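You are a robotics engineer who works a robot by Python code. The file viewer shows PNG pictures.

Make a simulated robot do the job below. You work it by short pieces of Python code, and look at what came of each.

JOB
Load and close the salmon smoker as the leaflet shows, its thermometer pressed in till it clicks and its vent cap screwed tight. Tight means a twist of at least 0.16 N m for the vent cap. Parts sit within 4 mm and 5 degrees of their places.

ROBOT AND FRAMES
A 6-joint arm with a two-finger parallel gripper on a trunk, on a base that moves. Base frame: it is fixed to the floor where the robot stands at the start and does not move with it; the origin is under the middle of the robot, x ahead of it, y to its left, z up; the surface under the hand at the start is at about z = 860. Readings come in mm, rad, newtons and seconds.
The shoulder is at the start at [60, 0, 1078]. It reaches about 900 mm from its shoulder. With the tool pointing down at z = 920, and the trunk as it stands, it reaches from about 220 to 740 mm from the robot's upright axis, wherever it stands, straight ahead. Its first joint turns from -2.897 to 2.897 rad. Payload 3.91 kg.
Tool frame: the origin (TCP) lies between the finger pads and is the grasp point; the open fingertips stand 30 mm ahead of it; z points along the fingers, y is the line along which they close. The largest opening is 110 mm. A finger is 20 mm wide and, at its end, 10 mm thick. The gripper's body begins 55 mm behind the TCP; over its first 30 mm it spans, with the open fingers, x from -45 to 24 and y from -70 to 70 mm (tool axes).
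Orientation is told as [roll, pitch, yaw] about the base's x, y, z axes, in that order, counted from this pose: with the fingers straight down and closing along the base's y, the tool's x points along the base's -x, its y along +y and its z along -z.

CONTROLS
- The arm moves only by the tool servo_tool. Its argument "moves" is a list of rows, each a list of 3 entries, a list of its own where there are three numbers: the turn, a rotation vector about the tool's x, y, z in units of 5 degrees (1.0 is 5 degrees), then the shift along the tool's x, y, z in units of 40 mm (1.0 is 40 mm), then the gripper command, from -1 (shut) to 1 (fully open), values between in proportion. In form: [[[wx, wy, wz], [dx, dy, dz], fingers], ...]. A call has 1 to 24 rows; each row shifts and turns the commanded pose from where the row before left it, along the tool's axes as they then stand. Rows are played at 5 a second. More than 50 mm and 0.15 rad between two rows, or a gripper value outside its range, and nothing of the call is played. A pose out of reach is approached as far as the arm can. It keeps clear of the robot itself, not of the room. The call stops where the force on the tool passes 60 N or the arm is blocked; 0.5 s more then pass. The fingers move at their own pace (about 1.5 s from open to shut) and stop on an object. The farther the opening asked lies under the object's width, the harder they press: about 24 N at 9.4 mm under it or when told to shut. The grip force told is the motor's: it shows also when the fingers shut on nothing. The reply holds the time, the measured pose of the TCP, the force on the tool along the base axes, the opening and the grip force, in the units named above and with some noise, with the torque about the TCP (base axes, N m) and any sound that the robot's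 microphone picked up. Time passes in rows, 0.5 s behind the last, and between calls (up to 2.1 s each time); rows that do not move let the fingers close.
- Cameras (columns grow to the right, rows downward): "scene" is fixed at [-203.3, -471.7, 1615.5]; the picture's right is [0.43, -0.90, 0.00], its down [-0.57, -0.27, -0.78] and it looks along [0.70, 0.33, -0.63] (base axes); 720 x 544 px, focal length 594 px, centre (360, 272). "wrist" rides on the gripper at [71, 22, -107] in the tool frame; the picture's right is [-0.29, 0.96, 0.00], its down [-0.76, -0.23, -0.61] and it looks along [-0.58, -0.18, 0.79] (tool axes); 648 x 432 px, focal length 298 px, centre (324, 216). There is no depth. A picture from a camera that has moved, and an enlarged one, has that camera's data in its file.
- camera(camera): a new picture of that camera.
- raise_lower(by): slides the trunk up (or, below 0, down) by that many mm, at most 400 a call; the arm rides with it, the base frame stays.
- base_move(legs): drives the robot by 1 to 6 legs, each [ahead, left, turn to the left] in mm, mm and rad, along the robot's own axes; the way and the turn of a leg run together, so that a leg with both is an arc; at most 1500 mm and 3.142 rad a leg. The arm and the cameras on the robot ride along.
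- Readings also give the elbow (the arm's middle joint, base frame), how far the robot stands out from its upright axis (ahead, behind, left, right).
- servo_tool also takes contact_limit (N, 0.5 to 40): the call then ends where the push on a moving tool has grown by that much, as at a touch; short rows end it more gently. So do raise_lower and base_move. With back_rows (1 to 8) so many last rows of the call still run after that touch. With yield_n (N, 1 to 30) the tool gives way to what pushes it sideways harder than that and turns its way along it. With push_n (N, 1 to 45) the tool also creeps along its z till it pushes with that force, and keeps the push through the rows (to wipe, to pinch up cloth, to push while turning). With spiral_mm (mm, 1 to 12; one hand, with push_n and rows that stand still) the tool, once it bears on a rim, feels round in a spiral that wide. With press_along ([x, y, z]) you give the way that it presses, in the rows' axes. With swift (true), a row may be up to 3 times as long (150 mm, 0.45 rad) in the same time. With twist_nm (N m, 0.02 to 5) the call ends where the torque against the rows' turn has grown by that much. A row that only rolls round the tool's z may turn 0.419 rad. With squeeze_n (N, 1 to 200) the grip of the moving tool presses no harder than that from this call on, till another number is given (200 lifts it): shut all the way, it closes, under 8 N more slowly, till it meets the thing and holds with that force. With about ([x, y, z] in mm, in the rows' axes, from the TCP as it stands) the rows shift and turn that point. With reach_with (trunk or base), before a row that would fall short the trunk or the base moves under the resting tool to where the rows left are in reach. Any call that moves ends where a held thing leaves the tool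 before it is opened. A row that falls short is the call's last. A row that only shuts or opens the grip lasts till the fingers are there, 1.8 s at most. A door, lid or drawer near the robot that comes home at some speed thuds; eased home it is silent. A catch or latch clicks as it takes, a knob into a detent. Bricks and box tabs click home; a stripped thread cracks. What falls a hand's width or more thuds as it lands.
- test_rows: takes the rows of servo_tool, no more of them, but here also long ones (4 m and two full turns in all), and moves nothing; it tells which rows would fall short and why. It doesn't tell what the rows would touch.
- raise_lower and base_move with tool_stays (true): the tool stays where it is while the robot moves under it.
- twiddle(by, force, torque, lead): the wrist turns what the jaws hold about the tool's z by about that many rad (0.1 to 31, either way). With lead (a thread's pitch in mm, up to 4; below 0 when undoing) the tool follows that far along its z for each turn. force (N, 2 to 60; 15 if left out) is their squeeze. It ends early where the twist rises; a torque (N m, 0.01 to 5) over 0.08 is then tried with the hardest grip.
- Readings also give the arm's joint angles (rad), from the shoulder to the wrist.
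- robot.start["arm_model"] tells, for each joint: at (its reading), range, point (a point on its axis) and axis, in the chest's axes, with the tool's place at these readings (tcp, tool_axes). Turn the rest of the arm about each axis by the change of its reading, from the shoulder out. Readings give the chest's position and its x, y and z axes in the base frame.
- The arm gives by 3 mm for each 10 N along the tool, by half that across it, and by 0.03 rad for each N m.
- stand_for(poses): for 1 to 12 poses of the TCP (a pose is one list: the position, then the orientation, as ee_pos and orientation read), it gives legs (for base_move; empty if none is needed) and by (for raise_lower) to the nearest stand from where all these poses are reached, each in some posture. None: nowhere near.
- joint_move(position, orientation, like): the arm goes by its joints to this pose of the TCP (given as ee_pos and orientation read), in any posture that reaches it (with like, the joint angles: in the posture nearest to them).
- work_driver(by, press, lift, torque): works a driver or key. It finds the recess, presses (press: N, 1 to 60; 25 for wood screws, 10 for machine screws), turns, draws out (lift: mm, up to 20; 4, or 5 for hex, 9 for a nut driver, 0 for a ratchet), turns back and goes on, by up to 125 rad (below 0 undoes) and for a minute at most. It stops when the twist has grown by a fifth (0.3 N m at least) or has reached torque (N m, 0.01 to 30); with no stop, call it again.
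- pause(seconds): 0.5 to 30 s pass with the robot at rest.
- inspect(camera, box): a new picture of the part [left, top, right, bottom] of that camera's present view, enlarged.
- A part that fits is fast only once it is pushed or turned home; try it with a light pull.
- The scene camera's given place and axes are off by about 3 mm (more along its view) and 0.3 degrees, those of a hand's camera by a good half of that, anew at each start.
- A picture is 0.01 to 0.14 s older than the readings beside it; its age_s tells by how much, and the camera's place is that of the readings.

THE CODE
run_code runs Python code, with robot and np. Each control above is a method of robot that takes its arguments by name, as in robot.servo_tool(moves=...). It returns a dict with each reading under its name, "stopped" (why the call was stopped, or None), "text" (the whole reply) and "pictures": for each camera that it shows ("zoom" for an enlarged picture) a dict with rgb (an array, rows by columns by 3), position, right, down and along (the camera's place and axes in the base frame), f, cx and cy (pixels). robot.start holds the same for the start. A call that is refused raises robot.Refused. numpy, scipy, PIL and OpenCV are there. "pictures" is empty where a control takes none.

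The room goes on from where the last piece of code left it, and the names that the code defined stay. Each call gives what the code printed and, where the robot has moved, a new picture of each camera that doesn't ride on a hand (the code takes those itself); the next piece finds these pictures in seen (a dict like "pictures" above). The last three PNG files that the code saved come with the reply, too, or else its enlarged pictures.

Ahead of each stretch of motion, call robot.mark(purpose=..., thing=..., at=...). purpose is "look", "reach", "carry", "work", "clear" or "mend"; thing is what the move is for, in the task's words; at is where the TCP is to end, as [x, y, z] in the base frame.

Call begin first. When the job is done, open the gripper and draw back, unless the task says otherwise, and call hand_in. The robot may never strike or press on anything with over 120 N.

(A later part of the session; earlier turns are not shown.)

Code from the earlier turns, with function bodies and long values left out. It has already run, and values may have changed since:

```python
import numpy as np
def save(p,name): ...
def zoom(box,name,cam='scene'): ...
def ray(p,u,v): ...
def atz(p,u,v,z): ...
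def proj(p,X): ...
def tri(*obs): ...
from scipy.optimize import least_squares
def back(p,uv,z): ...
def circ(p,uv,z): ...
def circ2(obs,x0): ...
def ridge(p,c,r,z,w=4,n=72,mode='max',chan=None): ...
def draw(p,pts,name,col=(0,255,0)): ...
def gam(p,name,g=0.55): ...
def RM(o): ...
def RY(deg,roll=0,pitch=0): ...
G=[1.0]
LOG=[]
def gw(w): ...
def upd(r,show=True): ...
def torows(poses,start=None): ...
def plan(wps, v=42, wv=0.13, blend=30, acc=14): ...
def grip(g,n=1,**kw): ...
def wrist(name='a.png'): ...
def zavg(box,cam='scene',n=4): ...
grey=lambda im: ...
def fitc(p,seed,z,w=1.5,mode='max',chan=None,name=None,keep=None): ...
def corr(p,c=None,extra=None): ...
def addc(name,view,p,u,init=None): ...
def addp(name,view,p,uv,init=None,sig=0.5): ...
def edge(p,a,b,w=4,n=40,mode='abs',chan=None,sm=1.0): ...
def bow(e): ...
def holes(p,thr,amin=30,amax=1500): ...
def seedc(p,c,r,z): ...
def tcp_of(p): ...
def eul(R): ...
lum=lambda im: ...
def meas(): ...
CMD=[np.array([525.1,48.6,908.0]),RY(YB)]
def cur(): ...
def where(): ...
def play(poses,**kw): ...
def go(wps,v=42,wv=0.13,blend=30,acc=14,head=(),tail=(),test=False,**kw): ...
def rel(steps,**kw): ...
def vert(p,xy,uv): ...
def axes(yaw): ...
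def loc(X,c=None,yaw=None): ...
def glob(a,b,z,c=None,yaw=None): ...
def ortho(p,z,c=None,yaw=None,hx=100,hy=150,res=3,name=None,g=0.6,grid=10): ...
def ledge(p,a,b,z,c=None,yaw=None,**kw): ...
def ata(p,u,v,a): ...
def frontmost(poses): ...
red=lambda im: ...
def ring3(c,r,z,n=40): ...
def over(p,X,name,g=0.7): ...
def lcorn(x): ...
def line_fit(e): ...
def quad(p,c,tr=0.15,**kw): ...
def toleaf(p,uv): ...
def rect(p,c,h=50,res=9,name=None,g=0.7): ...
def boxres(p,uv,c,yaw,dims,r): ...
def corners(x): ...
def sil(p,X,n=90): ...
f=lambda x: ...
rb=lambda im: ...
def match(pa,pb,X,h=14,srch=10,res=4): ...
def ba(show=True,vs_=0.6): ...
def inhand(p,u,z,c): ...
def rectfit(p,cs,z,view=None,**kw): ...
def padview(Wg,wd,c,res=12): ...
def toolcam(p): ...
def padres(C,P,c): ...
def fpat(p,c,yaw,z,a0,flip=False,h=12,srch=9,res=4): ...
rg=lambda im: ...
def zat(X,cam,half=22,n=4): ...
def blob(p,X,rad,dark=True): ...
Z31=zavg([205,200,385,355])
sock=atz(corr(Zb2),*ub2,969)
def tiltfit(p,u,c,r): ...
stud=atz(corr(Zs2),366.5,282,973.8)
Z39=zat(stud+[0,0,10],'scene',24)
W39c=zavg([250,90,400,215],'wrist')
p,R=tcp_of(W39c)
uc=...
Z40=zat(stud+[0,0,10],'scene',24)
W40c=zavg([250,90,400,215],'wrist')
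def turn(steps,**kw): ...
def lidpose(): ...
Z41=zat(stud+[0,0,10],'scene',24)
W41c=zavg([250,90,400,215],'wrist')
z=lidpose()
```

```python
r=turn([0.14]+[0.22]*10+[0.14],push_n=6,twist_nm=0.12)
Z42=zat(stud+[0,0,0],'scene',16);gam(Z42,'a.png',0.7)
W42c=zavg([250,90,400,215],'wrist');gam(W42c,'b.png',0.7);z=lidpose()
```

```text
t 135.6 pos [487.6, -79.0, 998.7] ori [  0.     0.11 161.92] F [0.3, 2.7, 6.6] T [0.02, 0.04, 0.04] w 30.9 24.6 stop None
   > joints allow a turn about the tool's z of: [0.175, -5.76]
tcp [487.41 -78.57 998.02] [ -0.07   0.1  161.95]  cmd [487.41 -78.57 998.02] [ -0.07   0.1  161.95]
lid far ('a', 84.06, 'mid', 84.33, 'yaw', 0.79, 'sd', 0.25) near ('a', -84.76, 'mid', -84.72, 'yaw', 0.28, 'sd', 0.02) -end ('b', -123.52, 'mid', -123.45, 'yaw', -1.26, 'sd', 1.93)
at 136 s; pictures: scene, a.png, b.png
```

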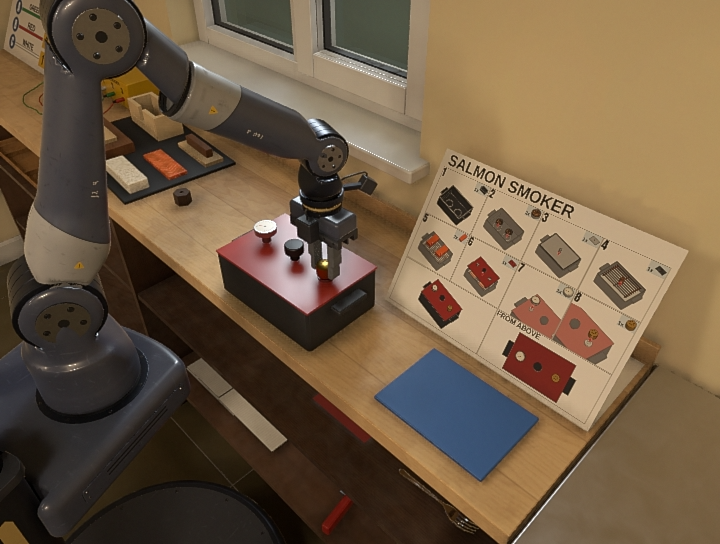

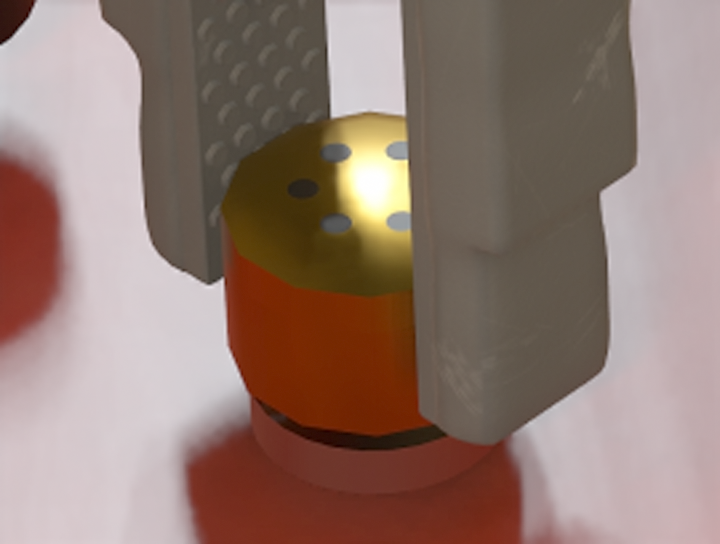

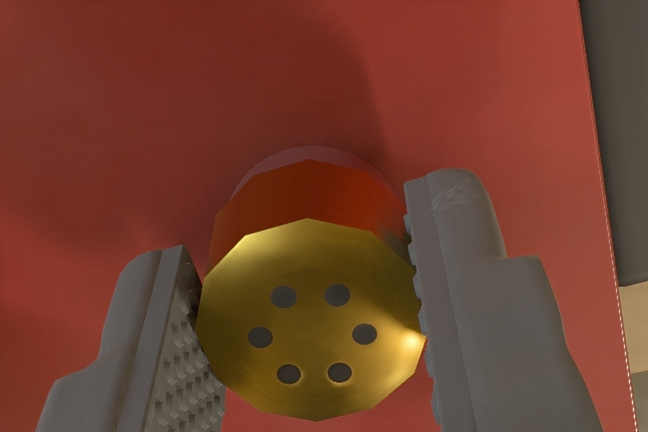

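```python
def regrip(deg=300):
    a=np.radians(deg);n=int(np.ceil((a-0.4)/0.40));st=[0.2]+[(a-0.4)/n]*n+[0.2];o=gw(41)
    rows=[[[0,0,0],[0,0,-1.7/40],-1],[[0,0,0],[0,0,0],o]]+[[[0,0,float(-np.degrees(s)/5)],[0,0,0],o] for s in st]+[[[0,0,0],[0,0,0],-1]]
    r=upd(robot.servo_tool(moves=rows));G[0]=-1;CMD[:]=meas();where();return r
r=regrip()
assert r['stopped'] is None and 29<r['grip_width']<33
r=turn([0.14]+[0.2253]*22+[0.14],push_n=6,twist_nm=0.12)
Z43=zat(stud+[0,0,0],'scene',16);gam(Z43,'a.png',0.7)
W43c=zavg([250,90,400,215],'wrist');gam(W43c,'b.png',0.7);z=lidpose()
```

```text
t 140.0 pos [487.8, -78.1, 996.3] ori [ -0.11   0.   102.33] F [0.5, -0.4, 0.4] T [0.0, 0.04, 0.05] w 31.1 24.6 stop None
   > joints allow a turn about the tool's z of: [5.411, -0.524]
tcp [488.09 -78.51 997.01] [ -0.13  -0.07 102.34]  cmd [488.09 -78.51 997.01] [ -0.13  -0.07 102.34]
t 145.3 pos [488.0, -79.0, 995.4] ori [  0.11   0.   161.8 ] F [0.7, -3.4, 5.3] T [0.02, 0.02, 0.0] w 31.0 24.4 stop None
   > joints allow a turn about the tool's z of: [0.175, -5.76]
tcp [487.95 -78.77 995.43] [  0.1   -0.04 161.81]  cmd [487.95 -78.77 995.43] [  0.1   -0.04 161.81]
lid far ('a', 84.09, 'mid', 83.82, 'yaw', 0.78, 'sd', 0.54) near ('a', -84.75, 'mid', -84.7, 'yaw', 0.28, 'sd', 0.02) -end ('b', -125.25, 'mid', -124.9, 'yaw', 0.24, 'sd', 0.11)
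at 145 s; pictures: scene, a.png, b.png
```

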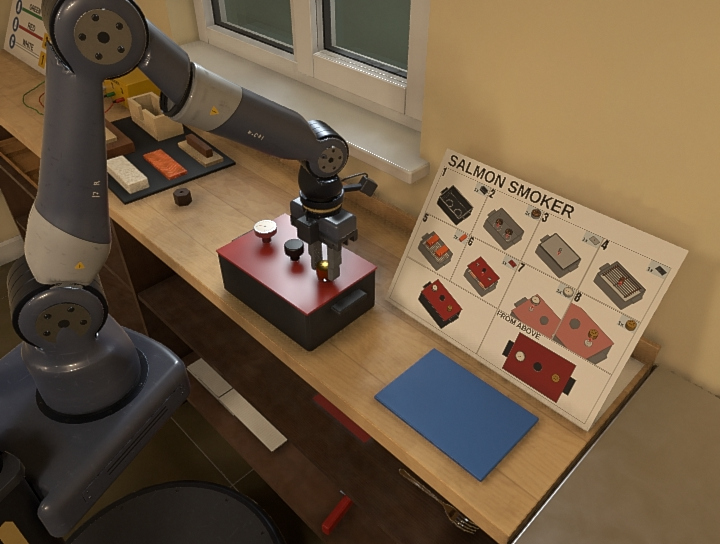

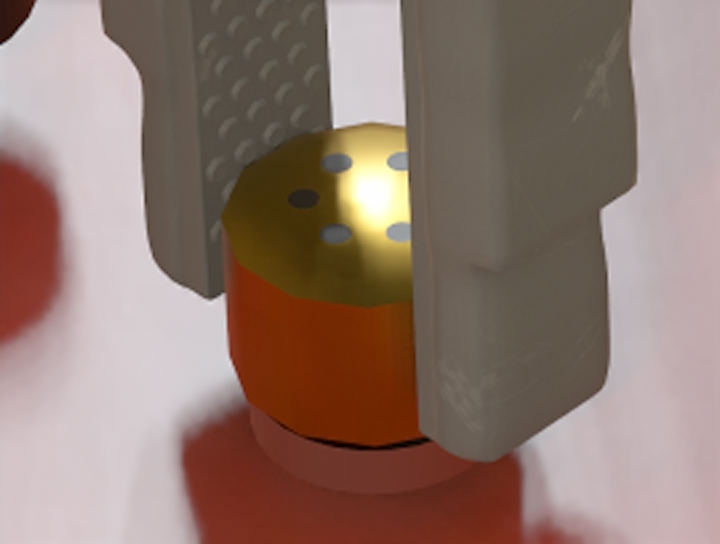

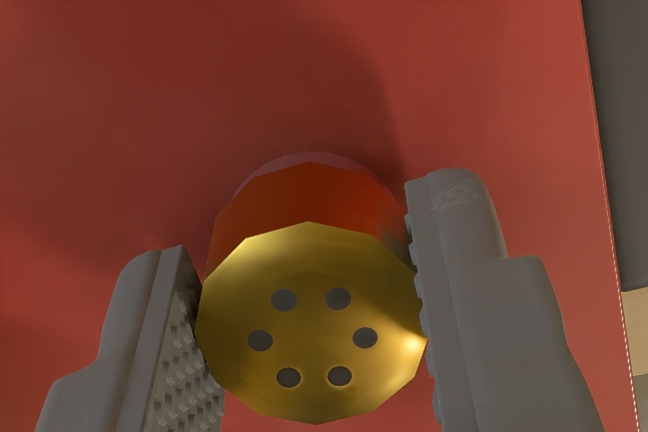

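```python
def regrip(deg=300,up=2.0):
    a=np.radians(deg);n=int(np.ceil((a-0.4)/0.40));st=[0.2]+[(a-0.4)/n]*n+[0.2];o=gw(41)
    rows=[[[0,0,0],[0,0,-up/40],-1],[[0,0,0],[0,0,0],o]]+[[[0,0,float(-np.degrees(s)/5)],[0,0,0],o] for s in st]+[[[0,0,0],[0,0,0],-1]]
    r=upd(robot.servo_tool(moves=rows));G[0]=-1;CMD[:]=meas();where();return r
r=regrip(up=2.3)
assert r['stopped'] is None and 29<r['grip_width']<33
r=turn([0.14]+[0.2253]*22+[0.14],push_n=6,twist_nm=0.10)
Z44=zat(stud+[0,0,0],'scene',16);gam(Z44,'a.png',0.7)
W44c=zavg([250,90,400,215],'wrist');gam(W44c,'b.png',0.7);z=lidpose()
```

```text
t 149.7 pos [487.5, -77.6, 994.7] ori [  0.06  -0.11 102.1 ] F [-0.7, 0.1, 0.6] T [-0.01, 0.04, 0.03] w 31.3 24.7 stop None
   > joints allow a turn about the tool's z of: [5.411, -0.524]
tcp [487.69 -77.64 995.14] [ -0.    -0.04 102.11]  cmd [487.69 -77.64 995.14] [ -0.    -0.04 102.11]
t 155.0 pos [486.1, -78.8, 993.5] ori [  0.     0.17 161.92] F [-1.8, 0.9, 5.4] T [0.03, 0.03, 0.01] w 31.3 23.8 stop None
   > joints allow a turn about the tool's z of: [0.175, -5.76]
tcp [486.88 -78.36 993.66] [ -0.02   0.2  161.93]  cmd [486.88 -78.36 993.66] [ -0.02   0.2  161.93]
lid far ('a', 83.96, 'mid', 84.3, 'yaw', 0.97, 'sd', 0.22) near ('a', -84.51, 'mid', -84.42, 'yaw', 0.36, 'sd', 0.02) -end ('b', -124.98, 'mid', -124.83, 'yaw', 0.32, 'sd', 0.05)
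at 155 s; pictures: scene, a.png, b.png
```

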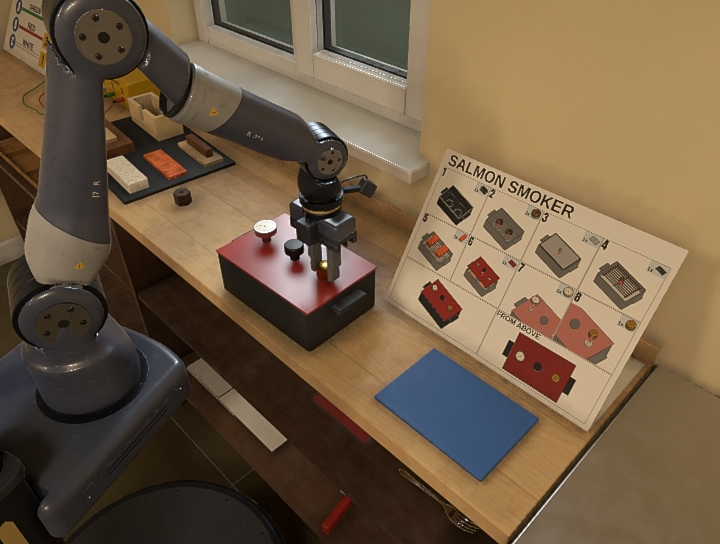

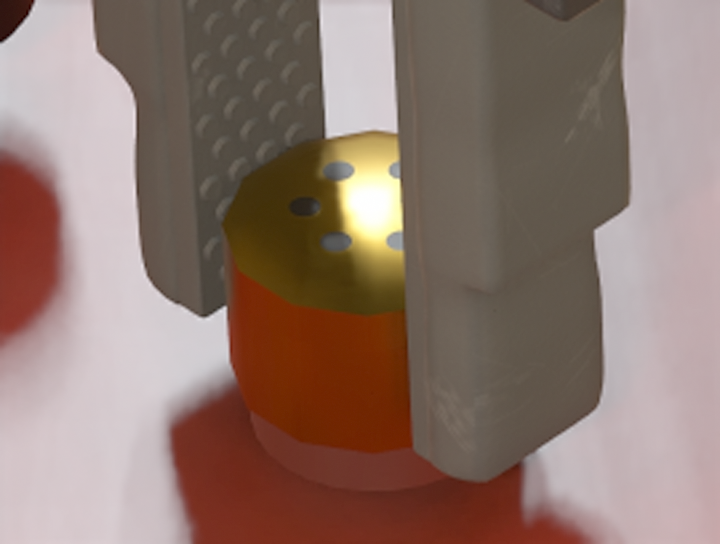

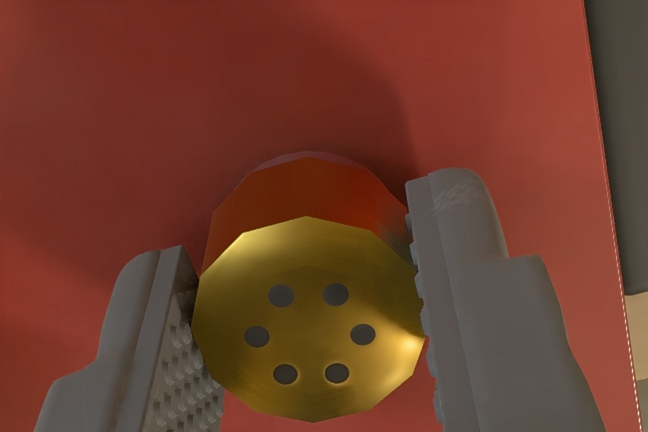

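```python
hh=np.array([(281,295.5),(336,294.5),(362.5,334.5),(336,373),(286,374),(257,336.5)]);tc=corr(toolcam(W44c))
z=least_squares(lambda z:np.linalg.norm(back(tc,hh,z[0])-back(tc,hh,z[0]).mean(0),axis=1).mean()-7.04,[12.]).x[0];co=back(tc,hh,z).mean(0);print(co)
def regrip(deg=300,up=2.0,sh=(0,0)):
    a=np.radians(deg);n=int(np.ceil((a-0.4)/0.40));st=[0.2]+[(a-0.4)/n]*n+[0.2];o=gw(41)
    rows=[[[0,0,0],[0,0,-up/40],-1],[[0,0,0],[0,0,0],o]]+[[[0,0,float(-np.degrees(s)/5)],[0,0,0],o] for s in st]+[[[0,0,0],[0,0,0],-1]]
    rows[2][1]=[float(sh[0]/40),float(sh[1]/40),0]
    r=upd(robot.servo_tool(moves=rows));G[0]=-1;CMD[:]=meas();where();return r
r=regrip(270,up=2.3,sh=(np.clip(co[0]*0.5,-1,1),0))
assert r['stopped'] is None and 29<r['grip_width']<33
r=turn([0.12]*10+[0.08]*14,push_n=7,twist_nm=0.10)
Z45=zat(stud+[0,0,0],'scene',16);gam(Z45,'a.png',0.7)
W45c=zavg([250,90,400,215],'wrist');gam(W45c,'b.png',0.7);z=lidpose()
```

```text
[ 0.74  0.02 10.52]
t 159.5 pos [487.2, -78.1, 992.9] ori [-0.11  0.   72.08] F [1.7, 2.0, 1.5] T [0.02, -0.03, 0.05] w 30.6 24.0 stop None
   > joints allow a turn about the tool's z of: [4.887, -1.047]
tcp [487.12 -77.26 992.68] [-0.11 -0.05 72.13]  cmd [487.12 -77.26 992.68] [-0.11 -0.05 72.13]
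t 164.8 pos [487.9, -77.8, 992.7] ori [  0.    -0.17 -60.91] F [-1.8, 1.6, 5.8] T [0.06, 0.04, 0.11] w 30.5 24.0 stop None
   > joints allow a turn about the tool's z of: [2.443, -3.316]
tcp [488.35 -78.2  992.91] [ -0.    -0.17 -60.89]  cmd [488.35 -78.2  992.91] [ -0.    -0.17 -60.89]
lid far ('a', 83.95, 'mid', 84.6, 'yaw', 0.97, 'sd', 0.08) near ('a', -84.51, 'mid', -84.45, 'yaw', 0.35, 'sd', 0.02) -end ('b', -123.2, 'mid', -123.26, 'yaw', -1.23, 'sd', 1.0)
at 165 s; pictures: scene, a.png, b.png
```

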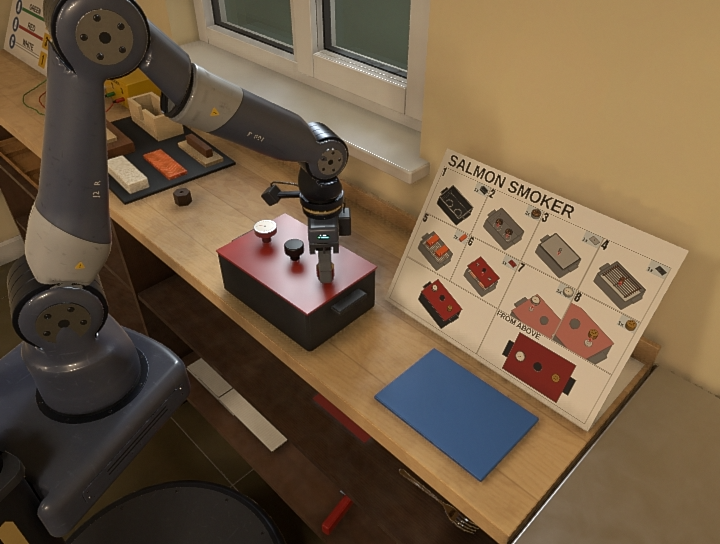

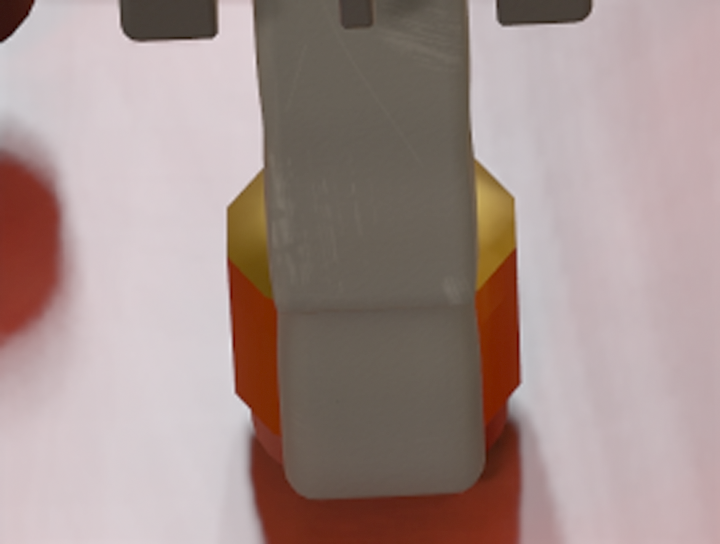

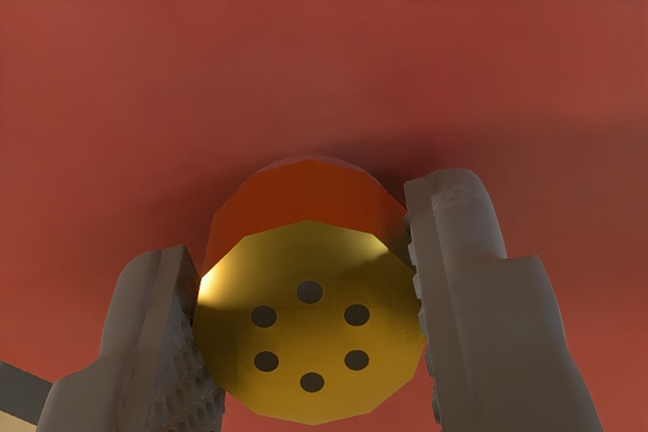

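```python
r=turn([0.025]*16,push_n=8,twist_nm=0.11)
W46c=zavg([250,90,400,215],'wrist');gam(W46c,'b.png',0.7);z=lidpose()
```

```text
t 167.7 pos [487.9, -77.9, 992.7] ori [  0.11  -0.23 -71.05] F [-0.4, 0.4, 1.0] T [-0.01, -0.01, -0.09] w 30.5 24.3 stop stopped in row 8: the torque grew by the amount asked; the commanded pose is now the measured one
   > joints allow a turn about the tool's z of: [2.269, -3.491]
   > stopped in row 8: the torque grew by the amount asked; the commanded pose is now the measured one
tcp [488.12 -78.18 992.66] [  0.11  -0.22 -71.09]  cmd [488.12 -78.18 992.66] [  0.11  -0.22 -71.09]
lid far ('a', 83.97, 'mid', 84.63, 'yaw', 0.98, 'sd', 0.04) near ('a', -84.47, 'mid', -84.42, 'yaw', 0.39, 'sd', 0.02) -end ('b', -124.99, 'mid', -124.55, 'yaw', 0.33, 'sd', 0.11)
at 168 s; pictures: scene, b.png
```

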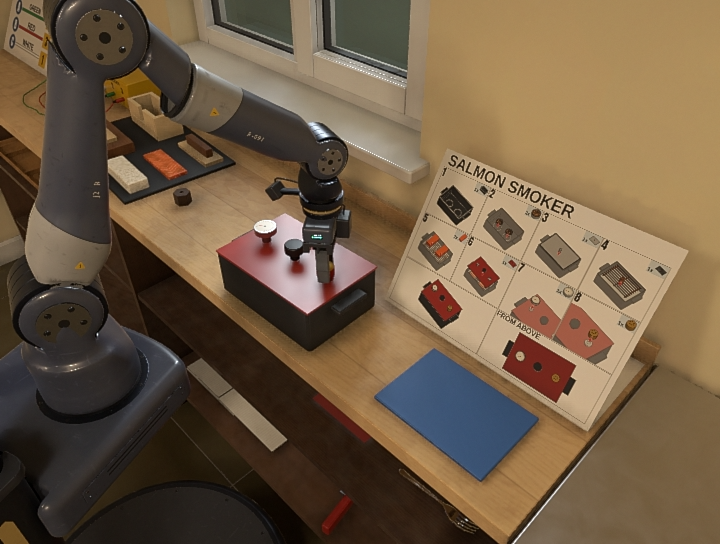

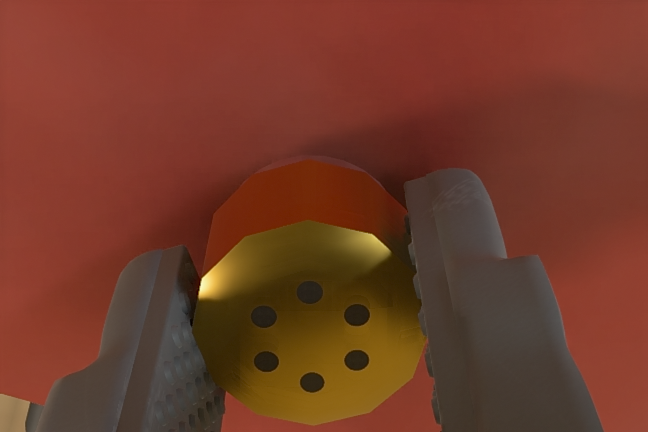

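```python
r=turn([0,0,0.014,0.014,0.012,0,0],push_n=8)
print(r['text'])
W47c=zavg([250,90,400,215],'wrist');gam(W47c,'b.png',0.7);z=lidpose()
```

```text
t 169.3 pos [487.9, -77.9, 992.6] ori [  0.06  -0.23 -72.65] F [-1.4, 0.4, 8.6] T [0.03, 0.05, 0.19] w 30.5 24.1 stop None
   > mean force: [-2.07, 0.97, 8.38]
   > joints allow a turn about the tool's z of: [2.269, -3.665]
tcp [487.92 -78.73 992.49] [  0.05  -0.28 -72.67]  cmd [487.92 -78.73 992.49] [  0.05  -0.28 -72.67]
time: 169.3
ee_pos: [487.9, -77.9, 992.6]
orientation: [0.001, -0.004, -1.268]
force: [-1.4, 0.4, 8.6]
mean force: [-2.07, 0.97, 8.38]
torque: [0.03, 0.05, 0.19]
grip_width: 30.5
grip_force: 24.1
joint angles: [0.634, 0.482, 0.0, 1.702, -0.002, 0.955, 0.641]
elbow: [279.3, 74.1, 1411.6]
joints allow a turn about the tool's z of: [2.269, -3.665]
trunk travel left (down, up): [-518.0, 72.0]
robot x, y, heading: [105.1, 155.8, 0.003]
stands out: [443.0, 296.0, 296.0, 296.0]
chest position: [104.0, 156.6, 1078.2]
chest axes: [[1.0, 0.0033, 0.0], [-0.0033, 1.0, -0.0002], [0.0, 0.0002, 1.0]]
lid far ('a', 83.96, 'mid', 84.63, 'yaw', 0.99, 'sd', 0.04) near ('a', -84.47, 'mid', -84.42, 'yaw', 0.39, 'sd', 0.02) -end ('b', -124.99, 'mid', -124.55, 'yaw', 0.33, 'sd', 0.09)
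at 169 s; pictures: scene, b.png
```

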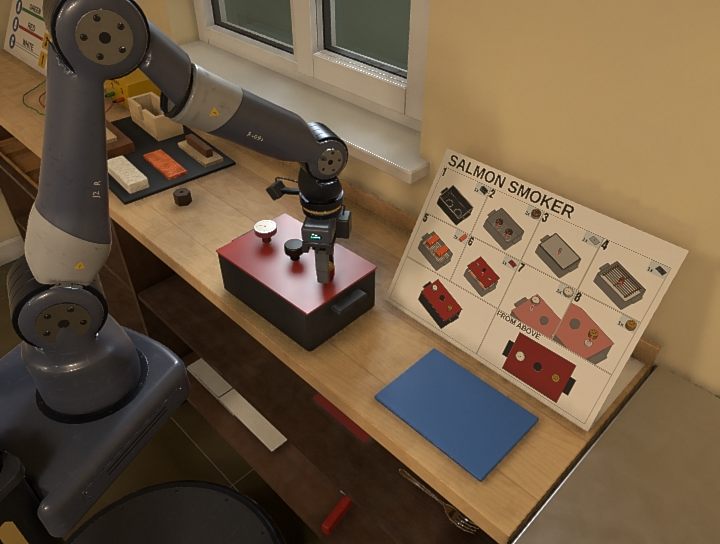

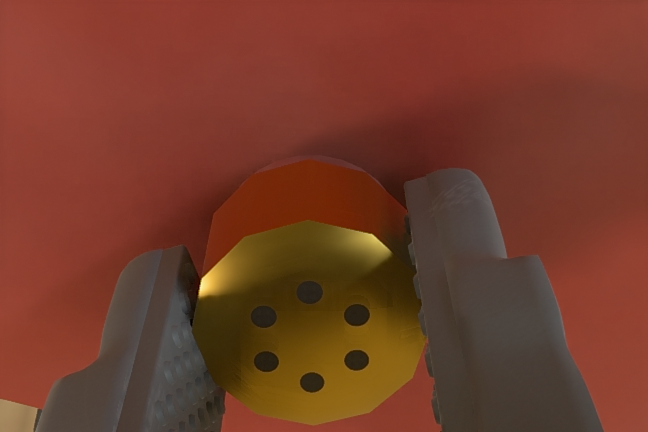

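```python
r=turn([0.02,0.025,0.025,0,0],push_n=8)
W48c=zavg([250,90,400,215],'wrist');gam(W48c,'b.png',0.7);z=lidpose()
```

```text
t 170.5 pos [487.9, -78.0, 992.6] ori [  0.06  -0.34 -76.72] F [-1.5, -0.3, 7.1] T [0.02, 0.06, 0.24] w 30.5 24.0 stop None
   > mean force: [-2.18, 0.42, 8.88]
   > joints allow a turn about the tool's z of: [2.269, -3.665]
tcp [488.14 -78.13 992.61] [  0.03  -0.34 -76.69]  cmd [488.14 -78.13 992.61] [  0.03  -0.34 -76.69]
lid far ('a', 83.97, 'mid', 84.63, 'yaw', 0.99, 'sd', 0.04) near ('a', -84.46, 'mid', -84.42, 'yaw', 0.39, 'sd', 0.03) -end ('b', -125.0, 'mid', -124.58, 'yaw', 0.33, 'sd', 0.09)
at 171 s; pictures: scene, b.png
```

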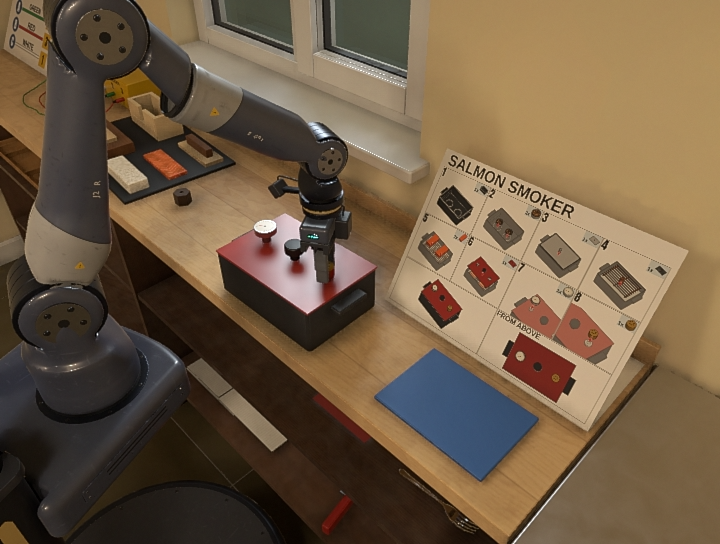

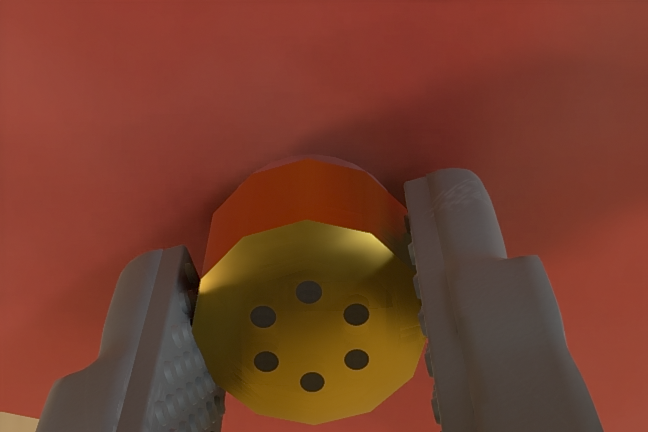

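```python
robot.mark(purpose='clear',thing='vent cap',at=[455,-150,1130])
r=rel([(0,0,2.5),(0,0,0,0,gw(52))]);CMD[:]=meas()
r=go([([488,-78,1065],None,gw(70)),([455,-150,1130],None,1.0)],blend=25)
Z50=zavg([205,200,385,355]);gam(Z50,'a.png',0.8);im=ortho(corr(Z50),955,name='b.png');lidpose()
W50=zavg([0,0,648,432],'wrist');gam(W50,'c.png',0.8)
Zd=zat(sock+[0,0,12],'scene',16);u=blob(Zd,sock+[0,0,18.6],4);print('dial',vert(corr(Zd),sock,u))
print([l for t in LOG for l in t.split('\n') if 'heard' in l])
```

```text
t 171.4 pos [488.4, -78.1, 992.3] ori [ -0.06  -0.34 -77.23] F [0.0, 0.1, -0.1] T [0.01, -0.01, 0.01] w 51.8 0.0 stop None
   > joints allow a turn about the tool's z of: [2.269, -3.665]
tcp [488.68 -78.34 992.07] [ -0.08  -0.37 -77.2 ]  cmd [488.14 -78.13 995.11] [  0.03  -0.34 -76.69]
t 173.2 pos [454.4, -151.4, 1130.7] ori [  0.34  -0.23 -77.12] F [0.0, -0.1, 0.5] T [0.01, -0.02, -0.01] w 109.9 0.1 stop None
   > joints allow a turn about the tool's z of: [2.443, -3.491]
tcp [ 454.62 -151.93 1130.51] [  0.36  -0.34 -77.1 ]  cmd [ 455. -150. 1130.] [ -0.08  -0.37 -77.2 ]
lid far ('a', 83.61, 'mid', 83.65, 'yaw', 1.2, 'sd', 0.14) near ('a', -84.47, 'mid', -84.43, 'yaw', 0.39, 'sd', 0.03) -end ('b', -121.79, 'mid', -121.94, 'yaw', 0.14, 'sd', 0.02)
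dial (np.float64(987.554288527964), array([ 1.26, -0.15]))
['heard: snap']
at 173 s; pictures: scene, a.png, b.png, c.png
```

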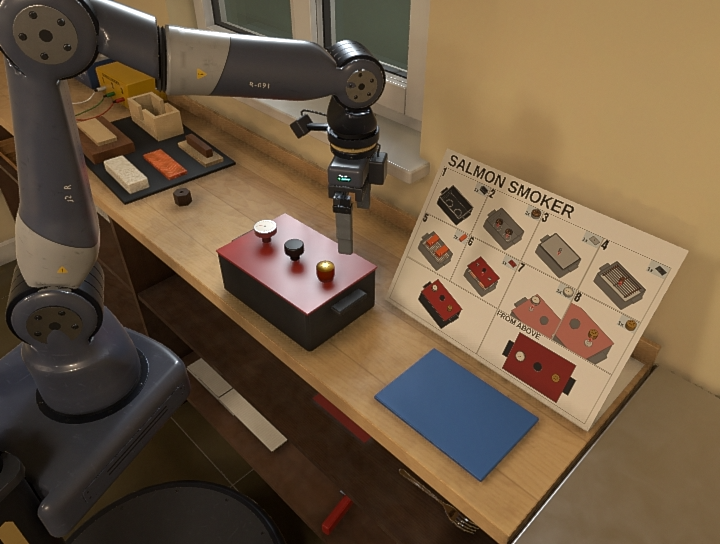

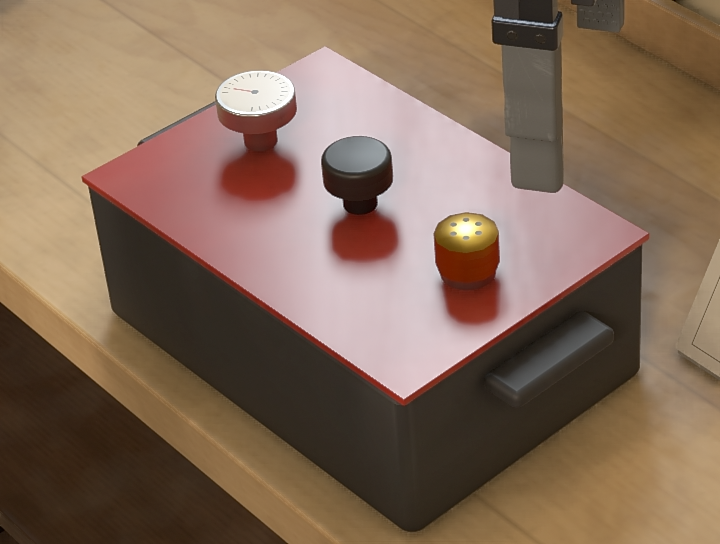

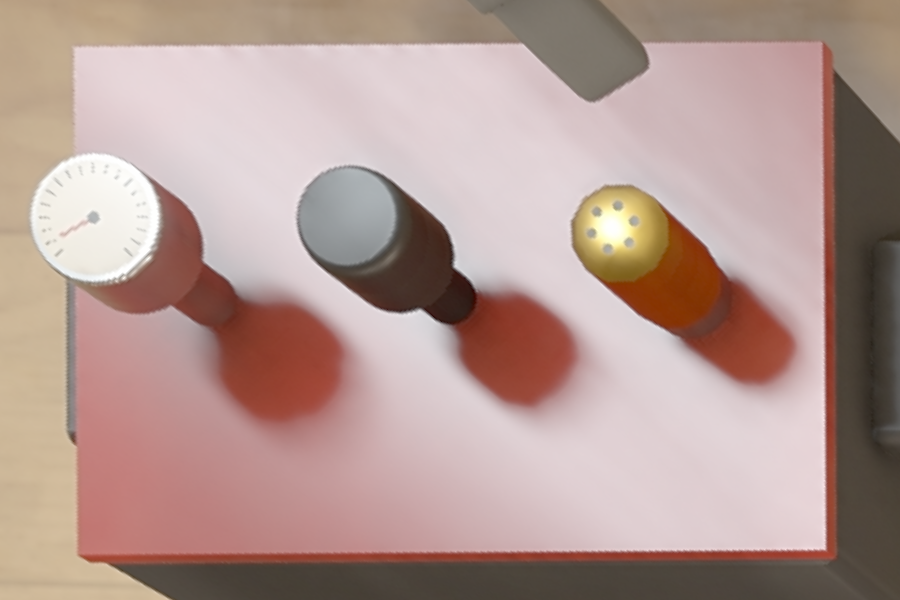

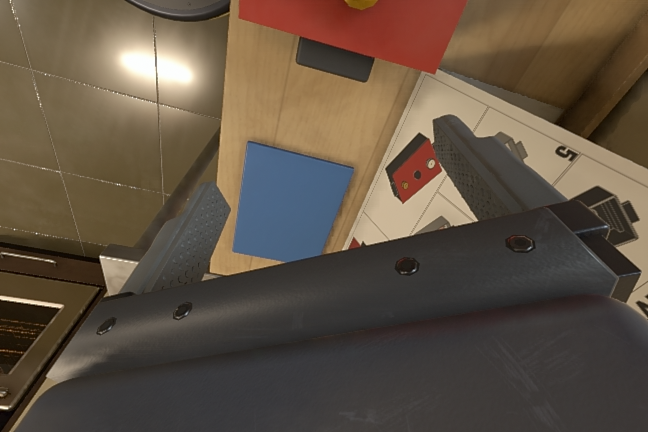

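Request:
hand_in()

```text
Handed in.
```

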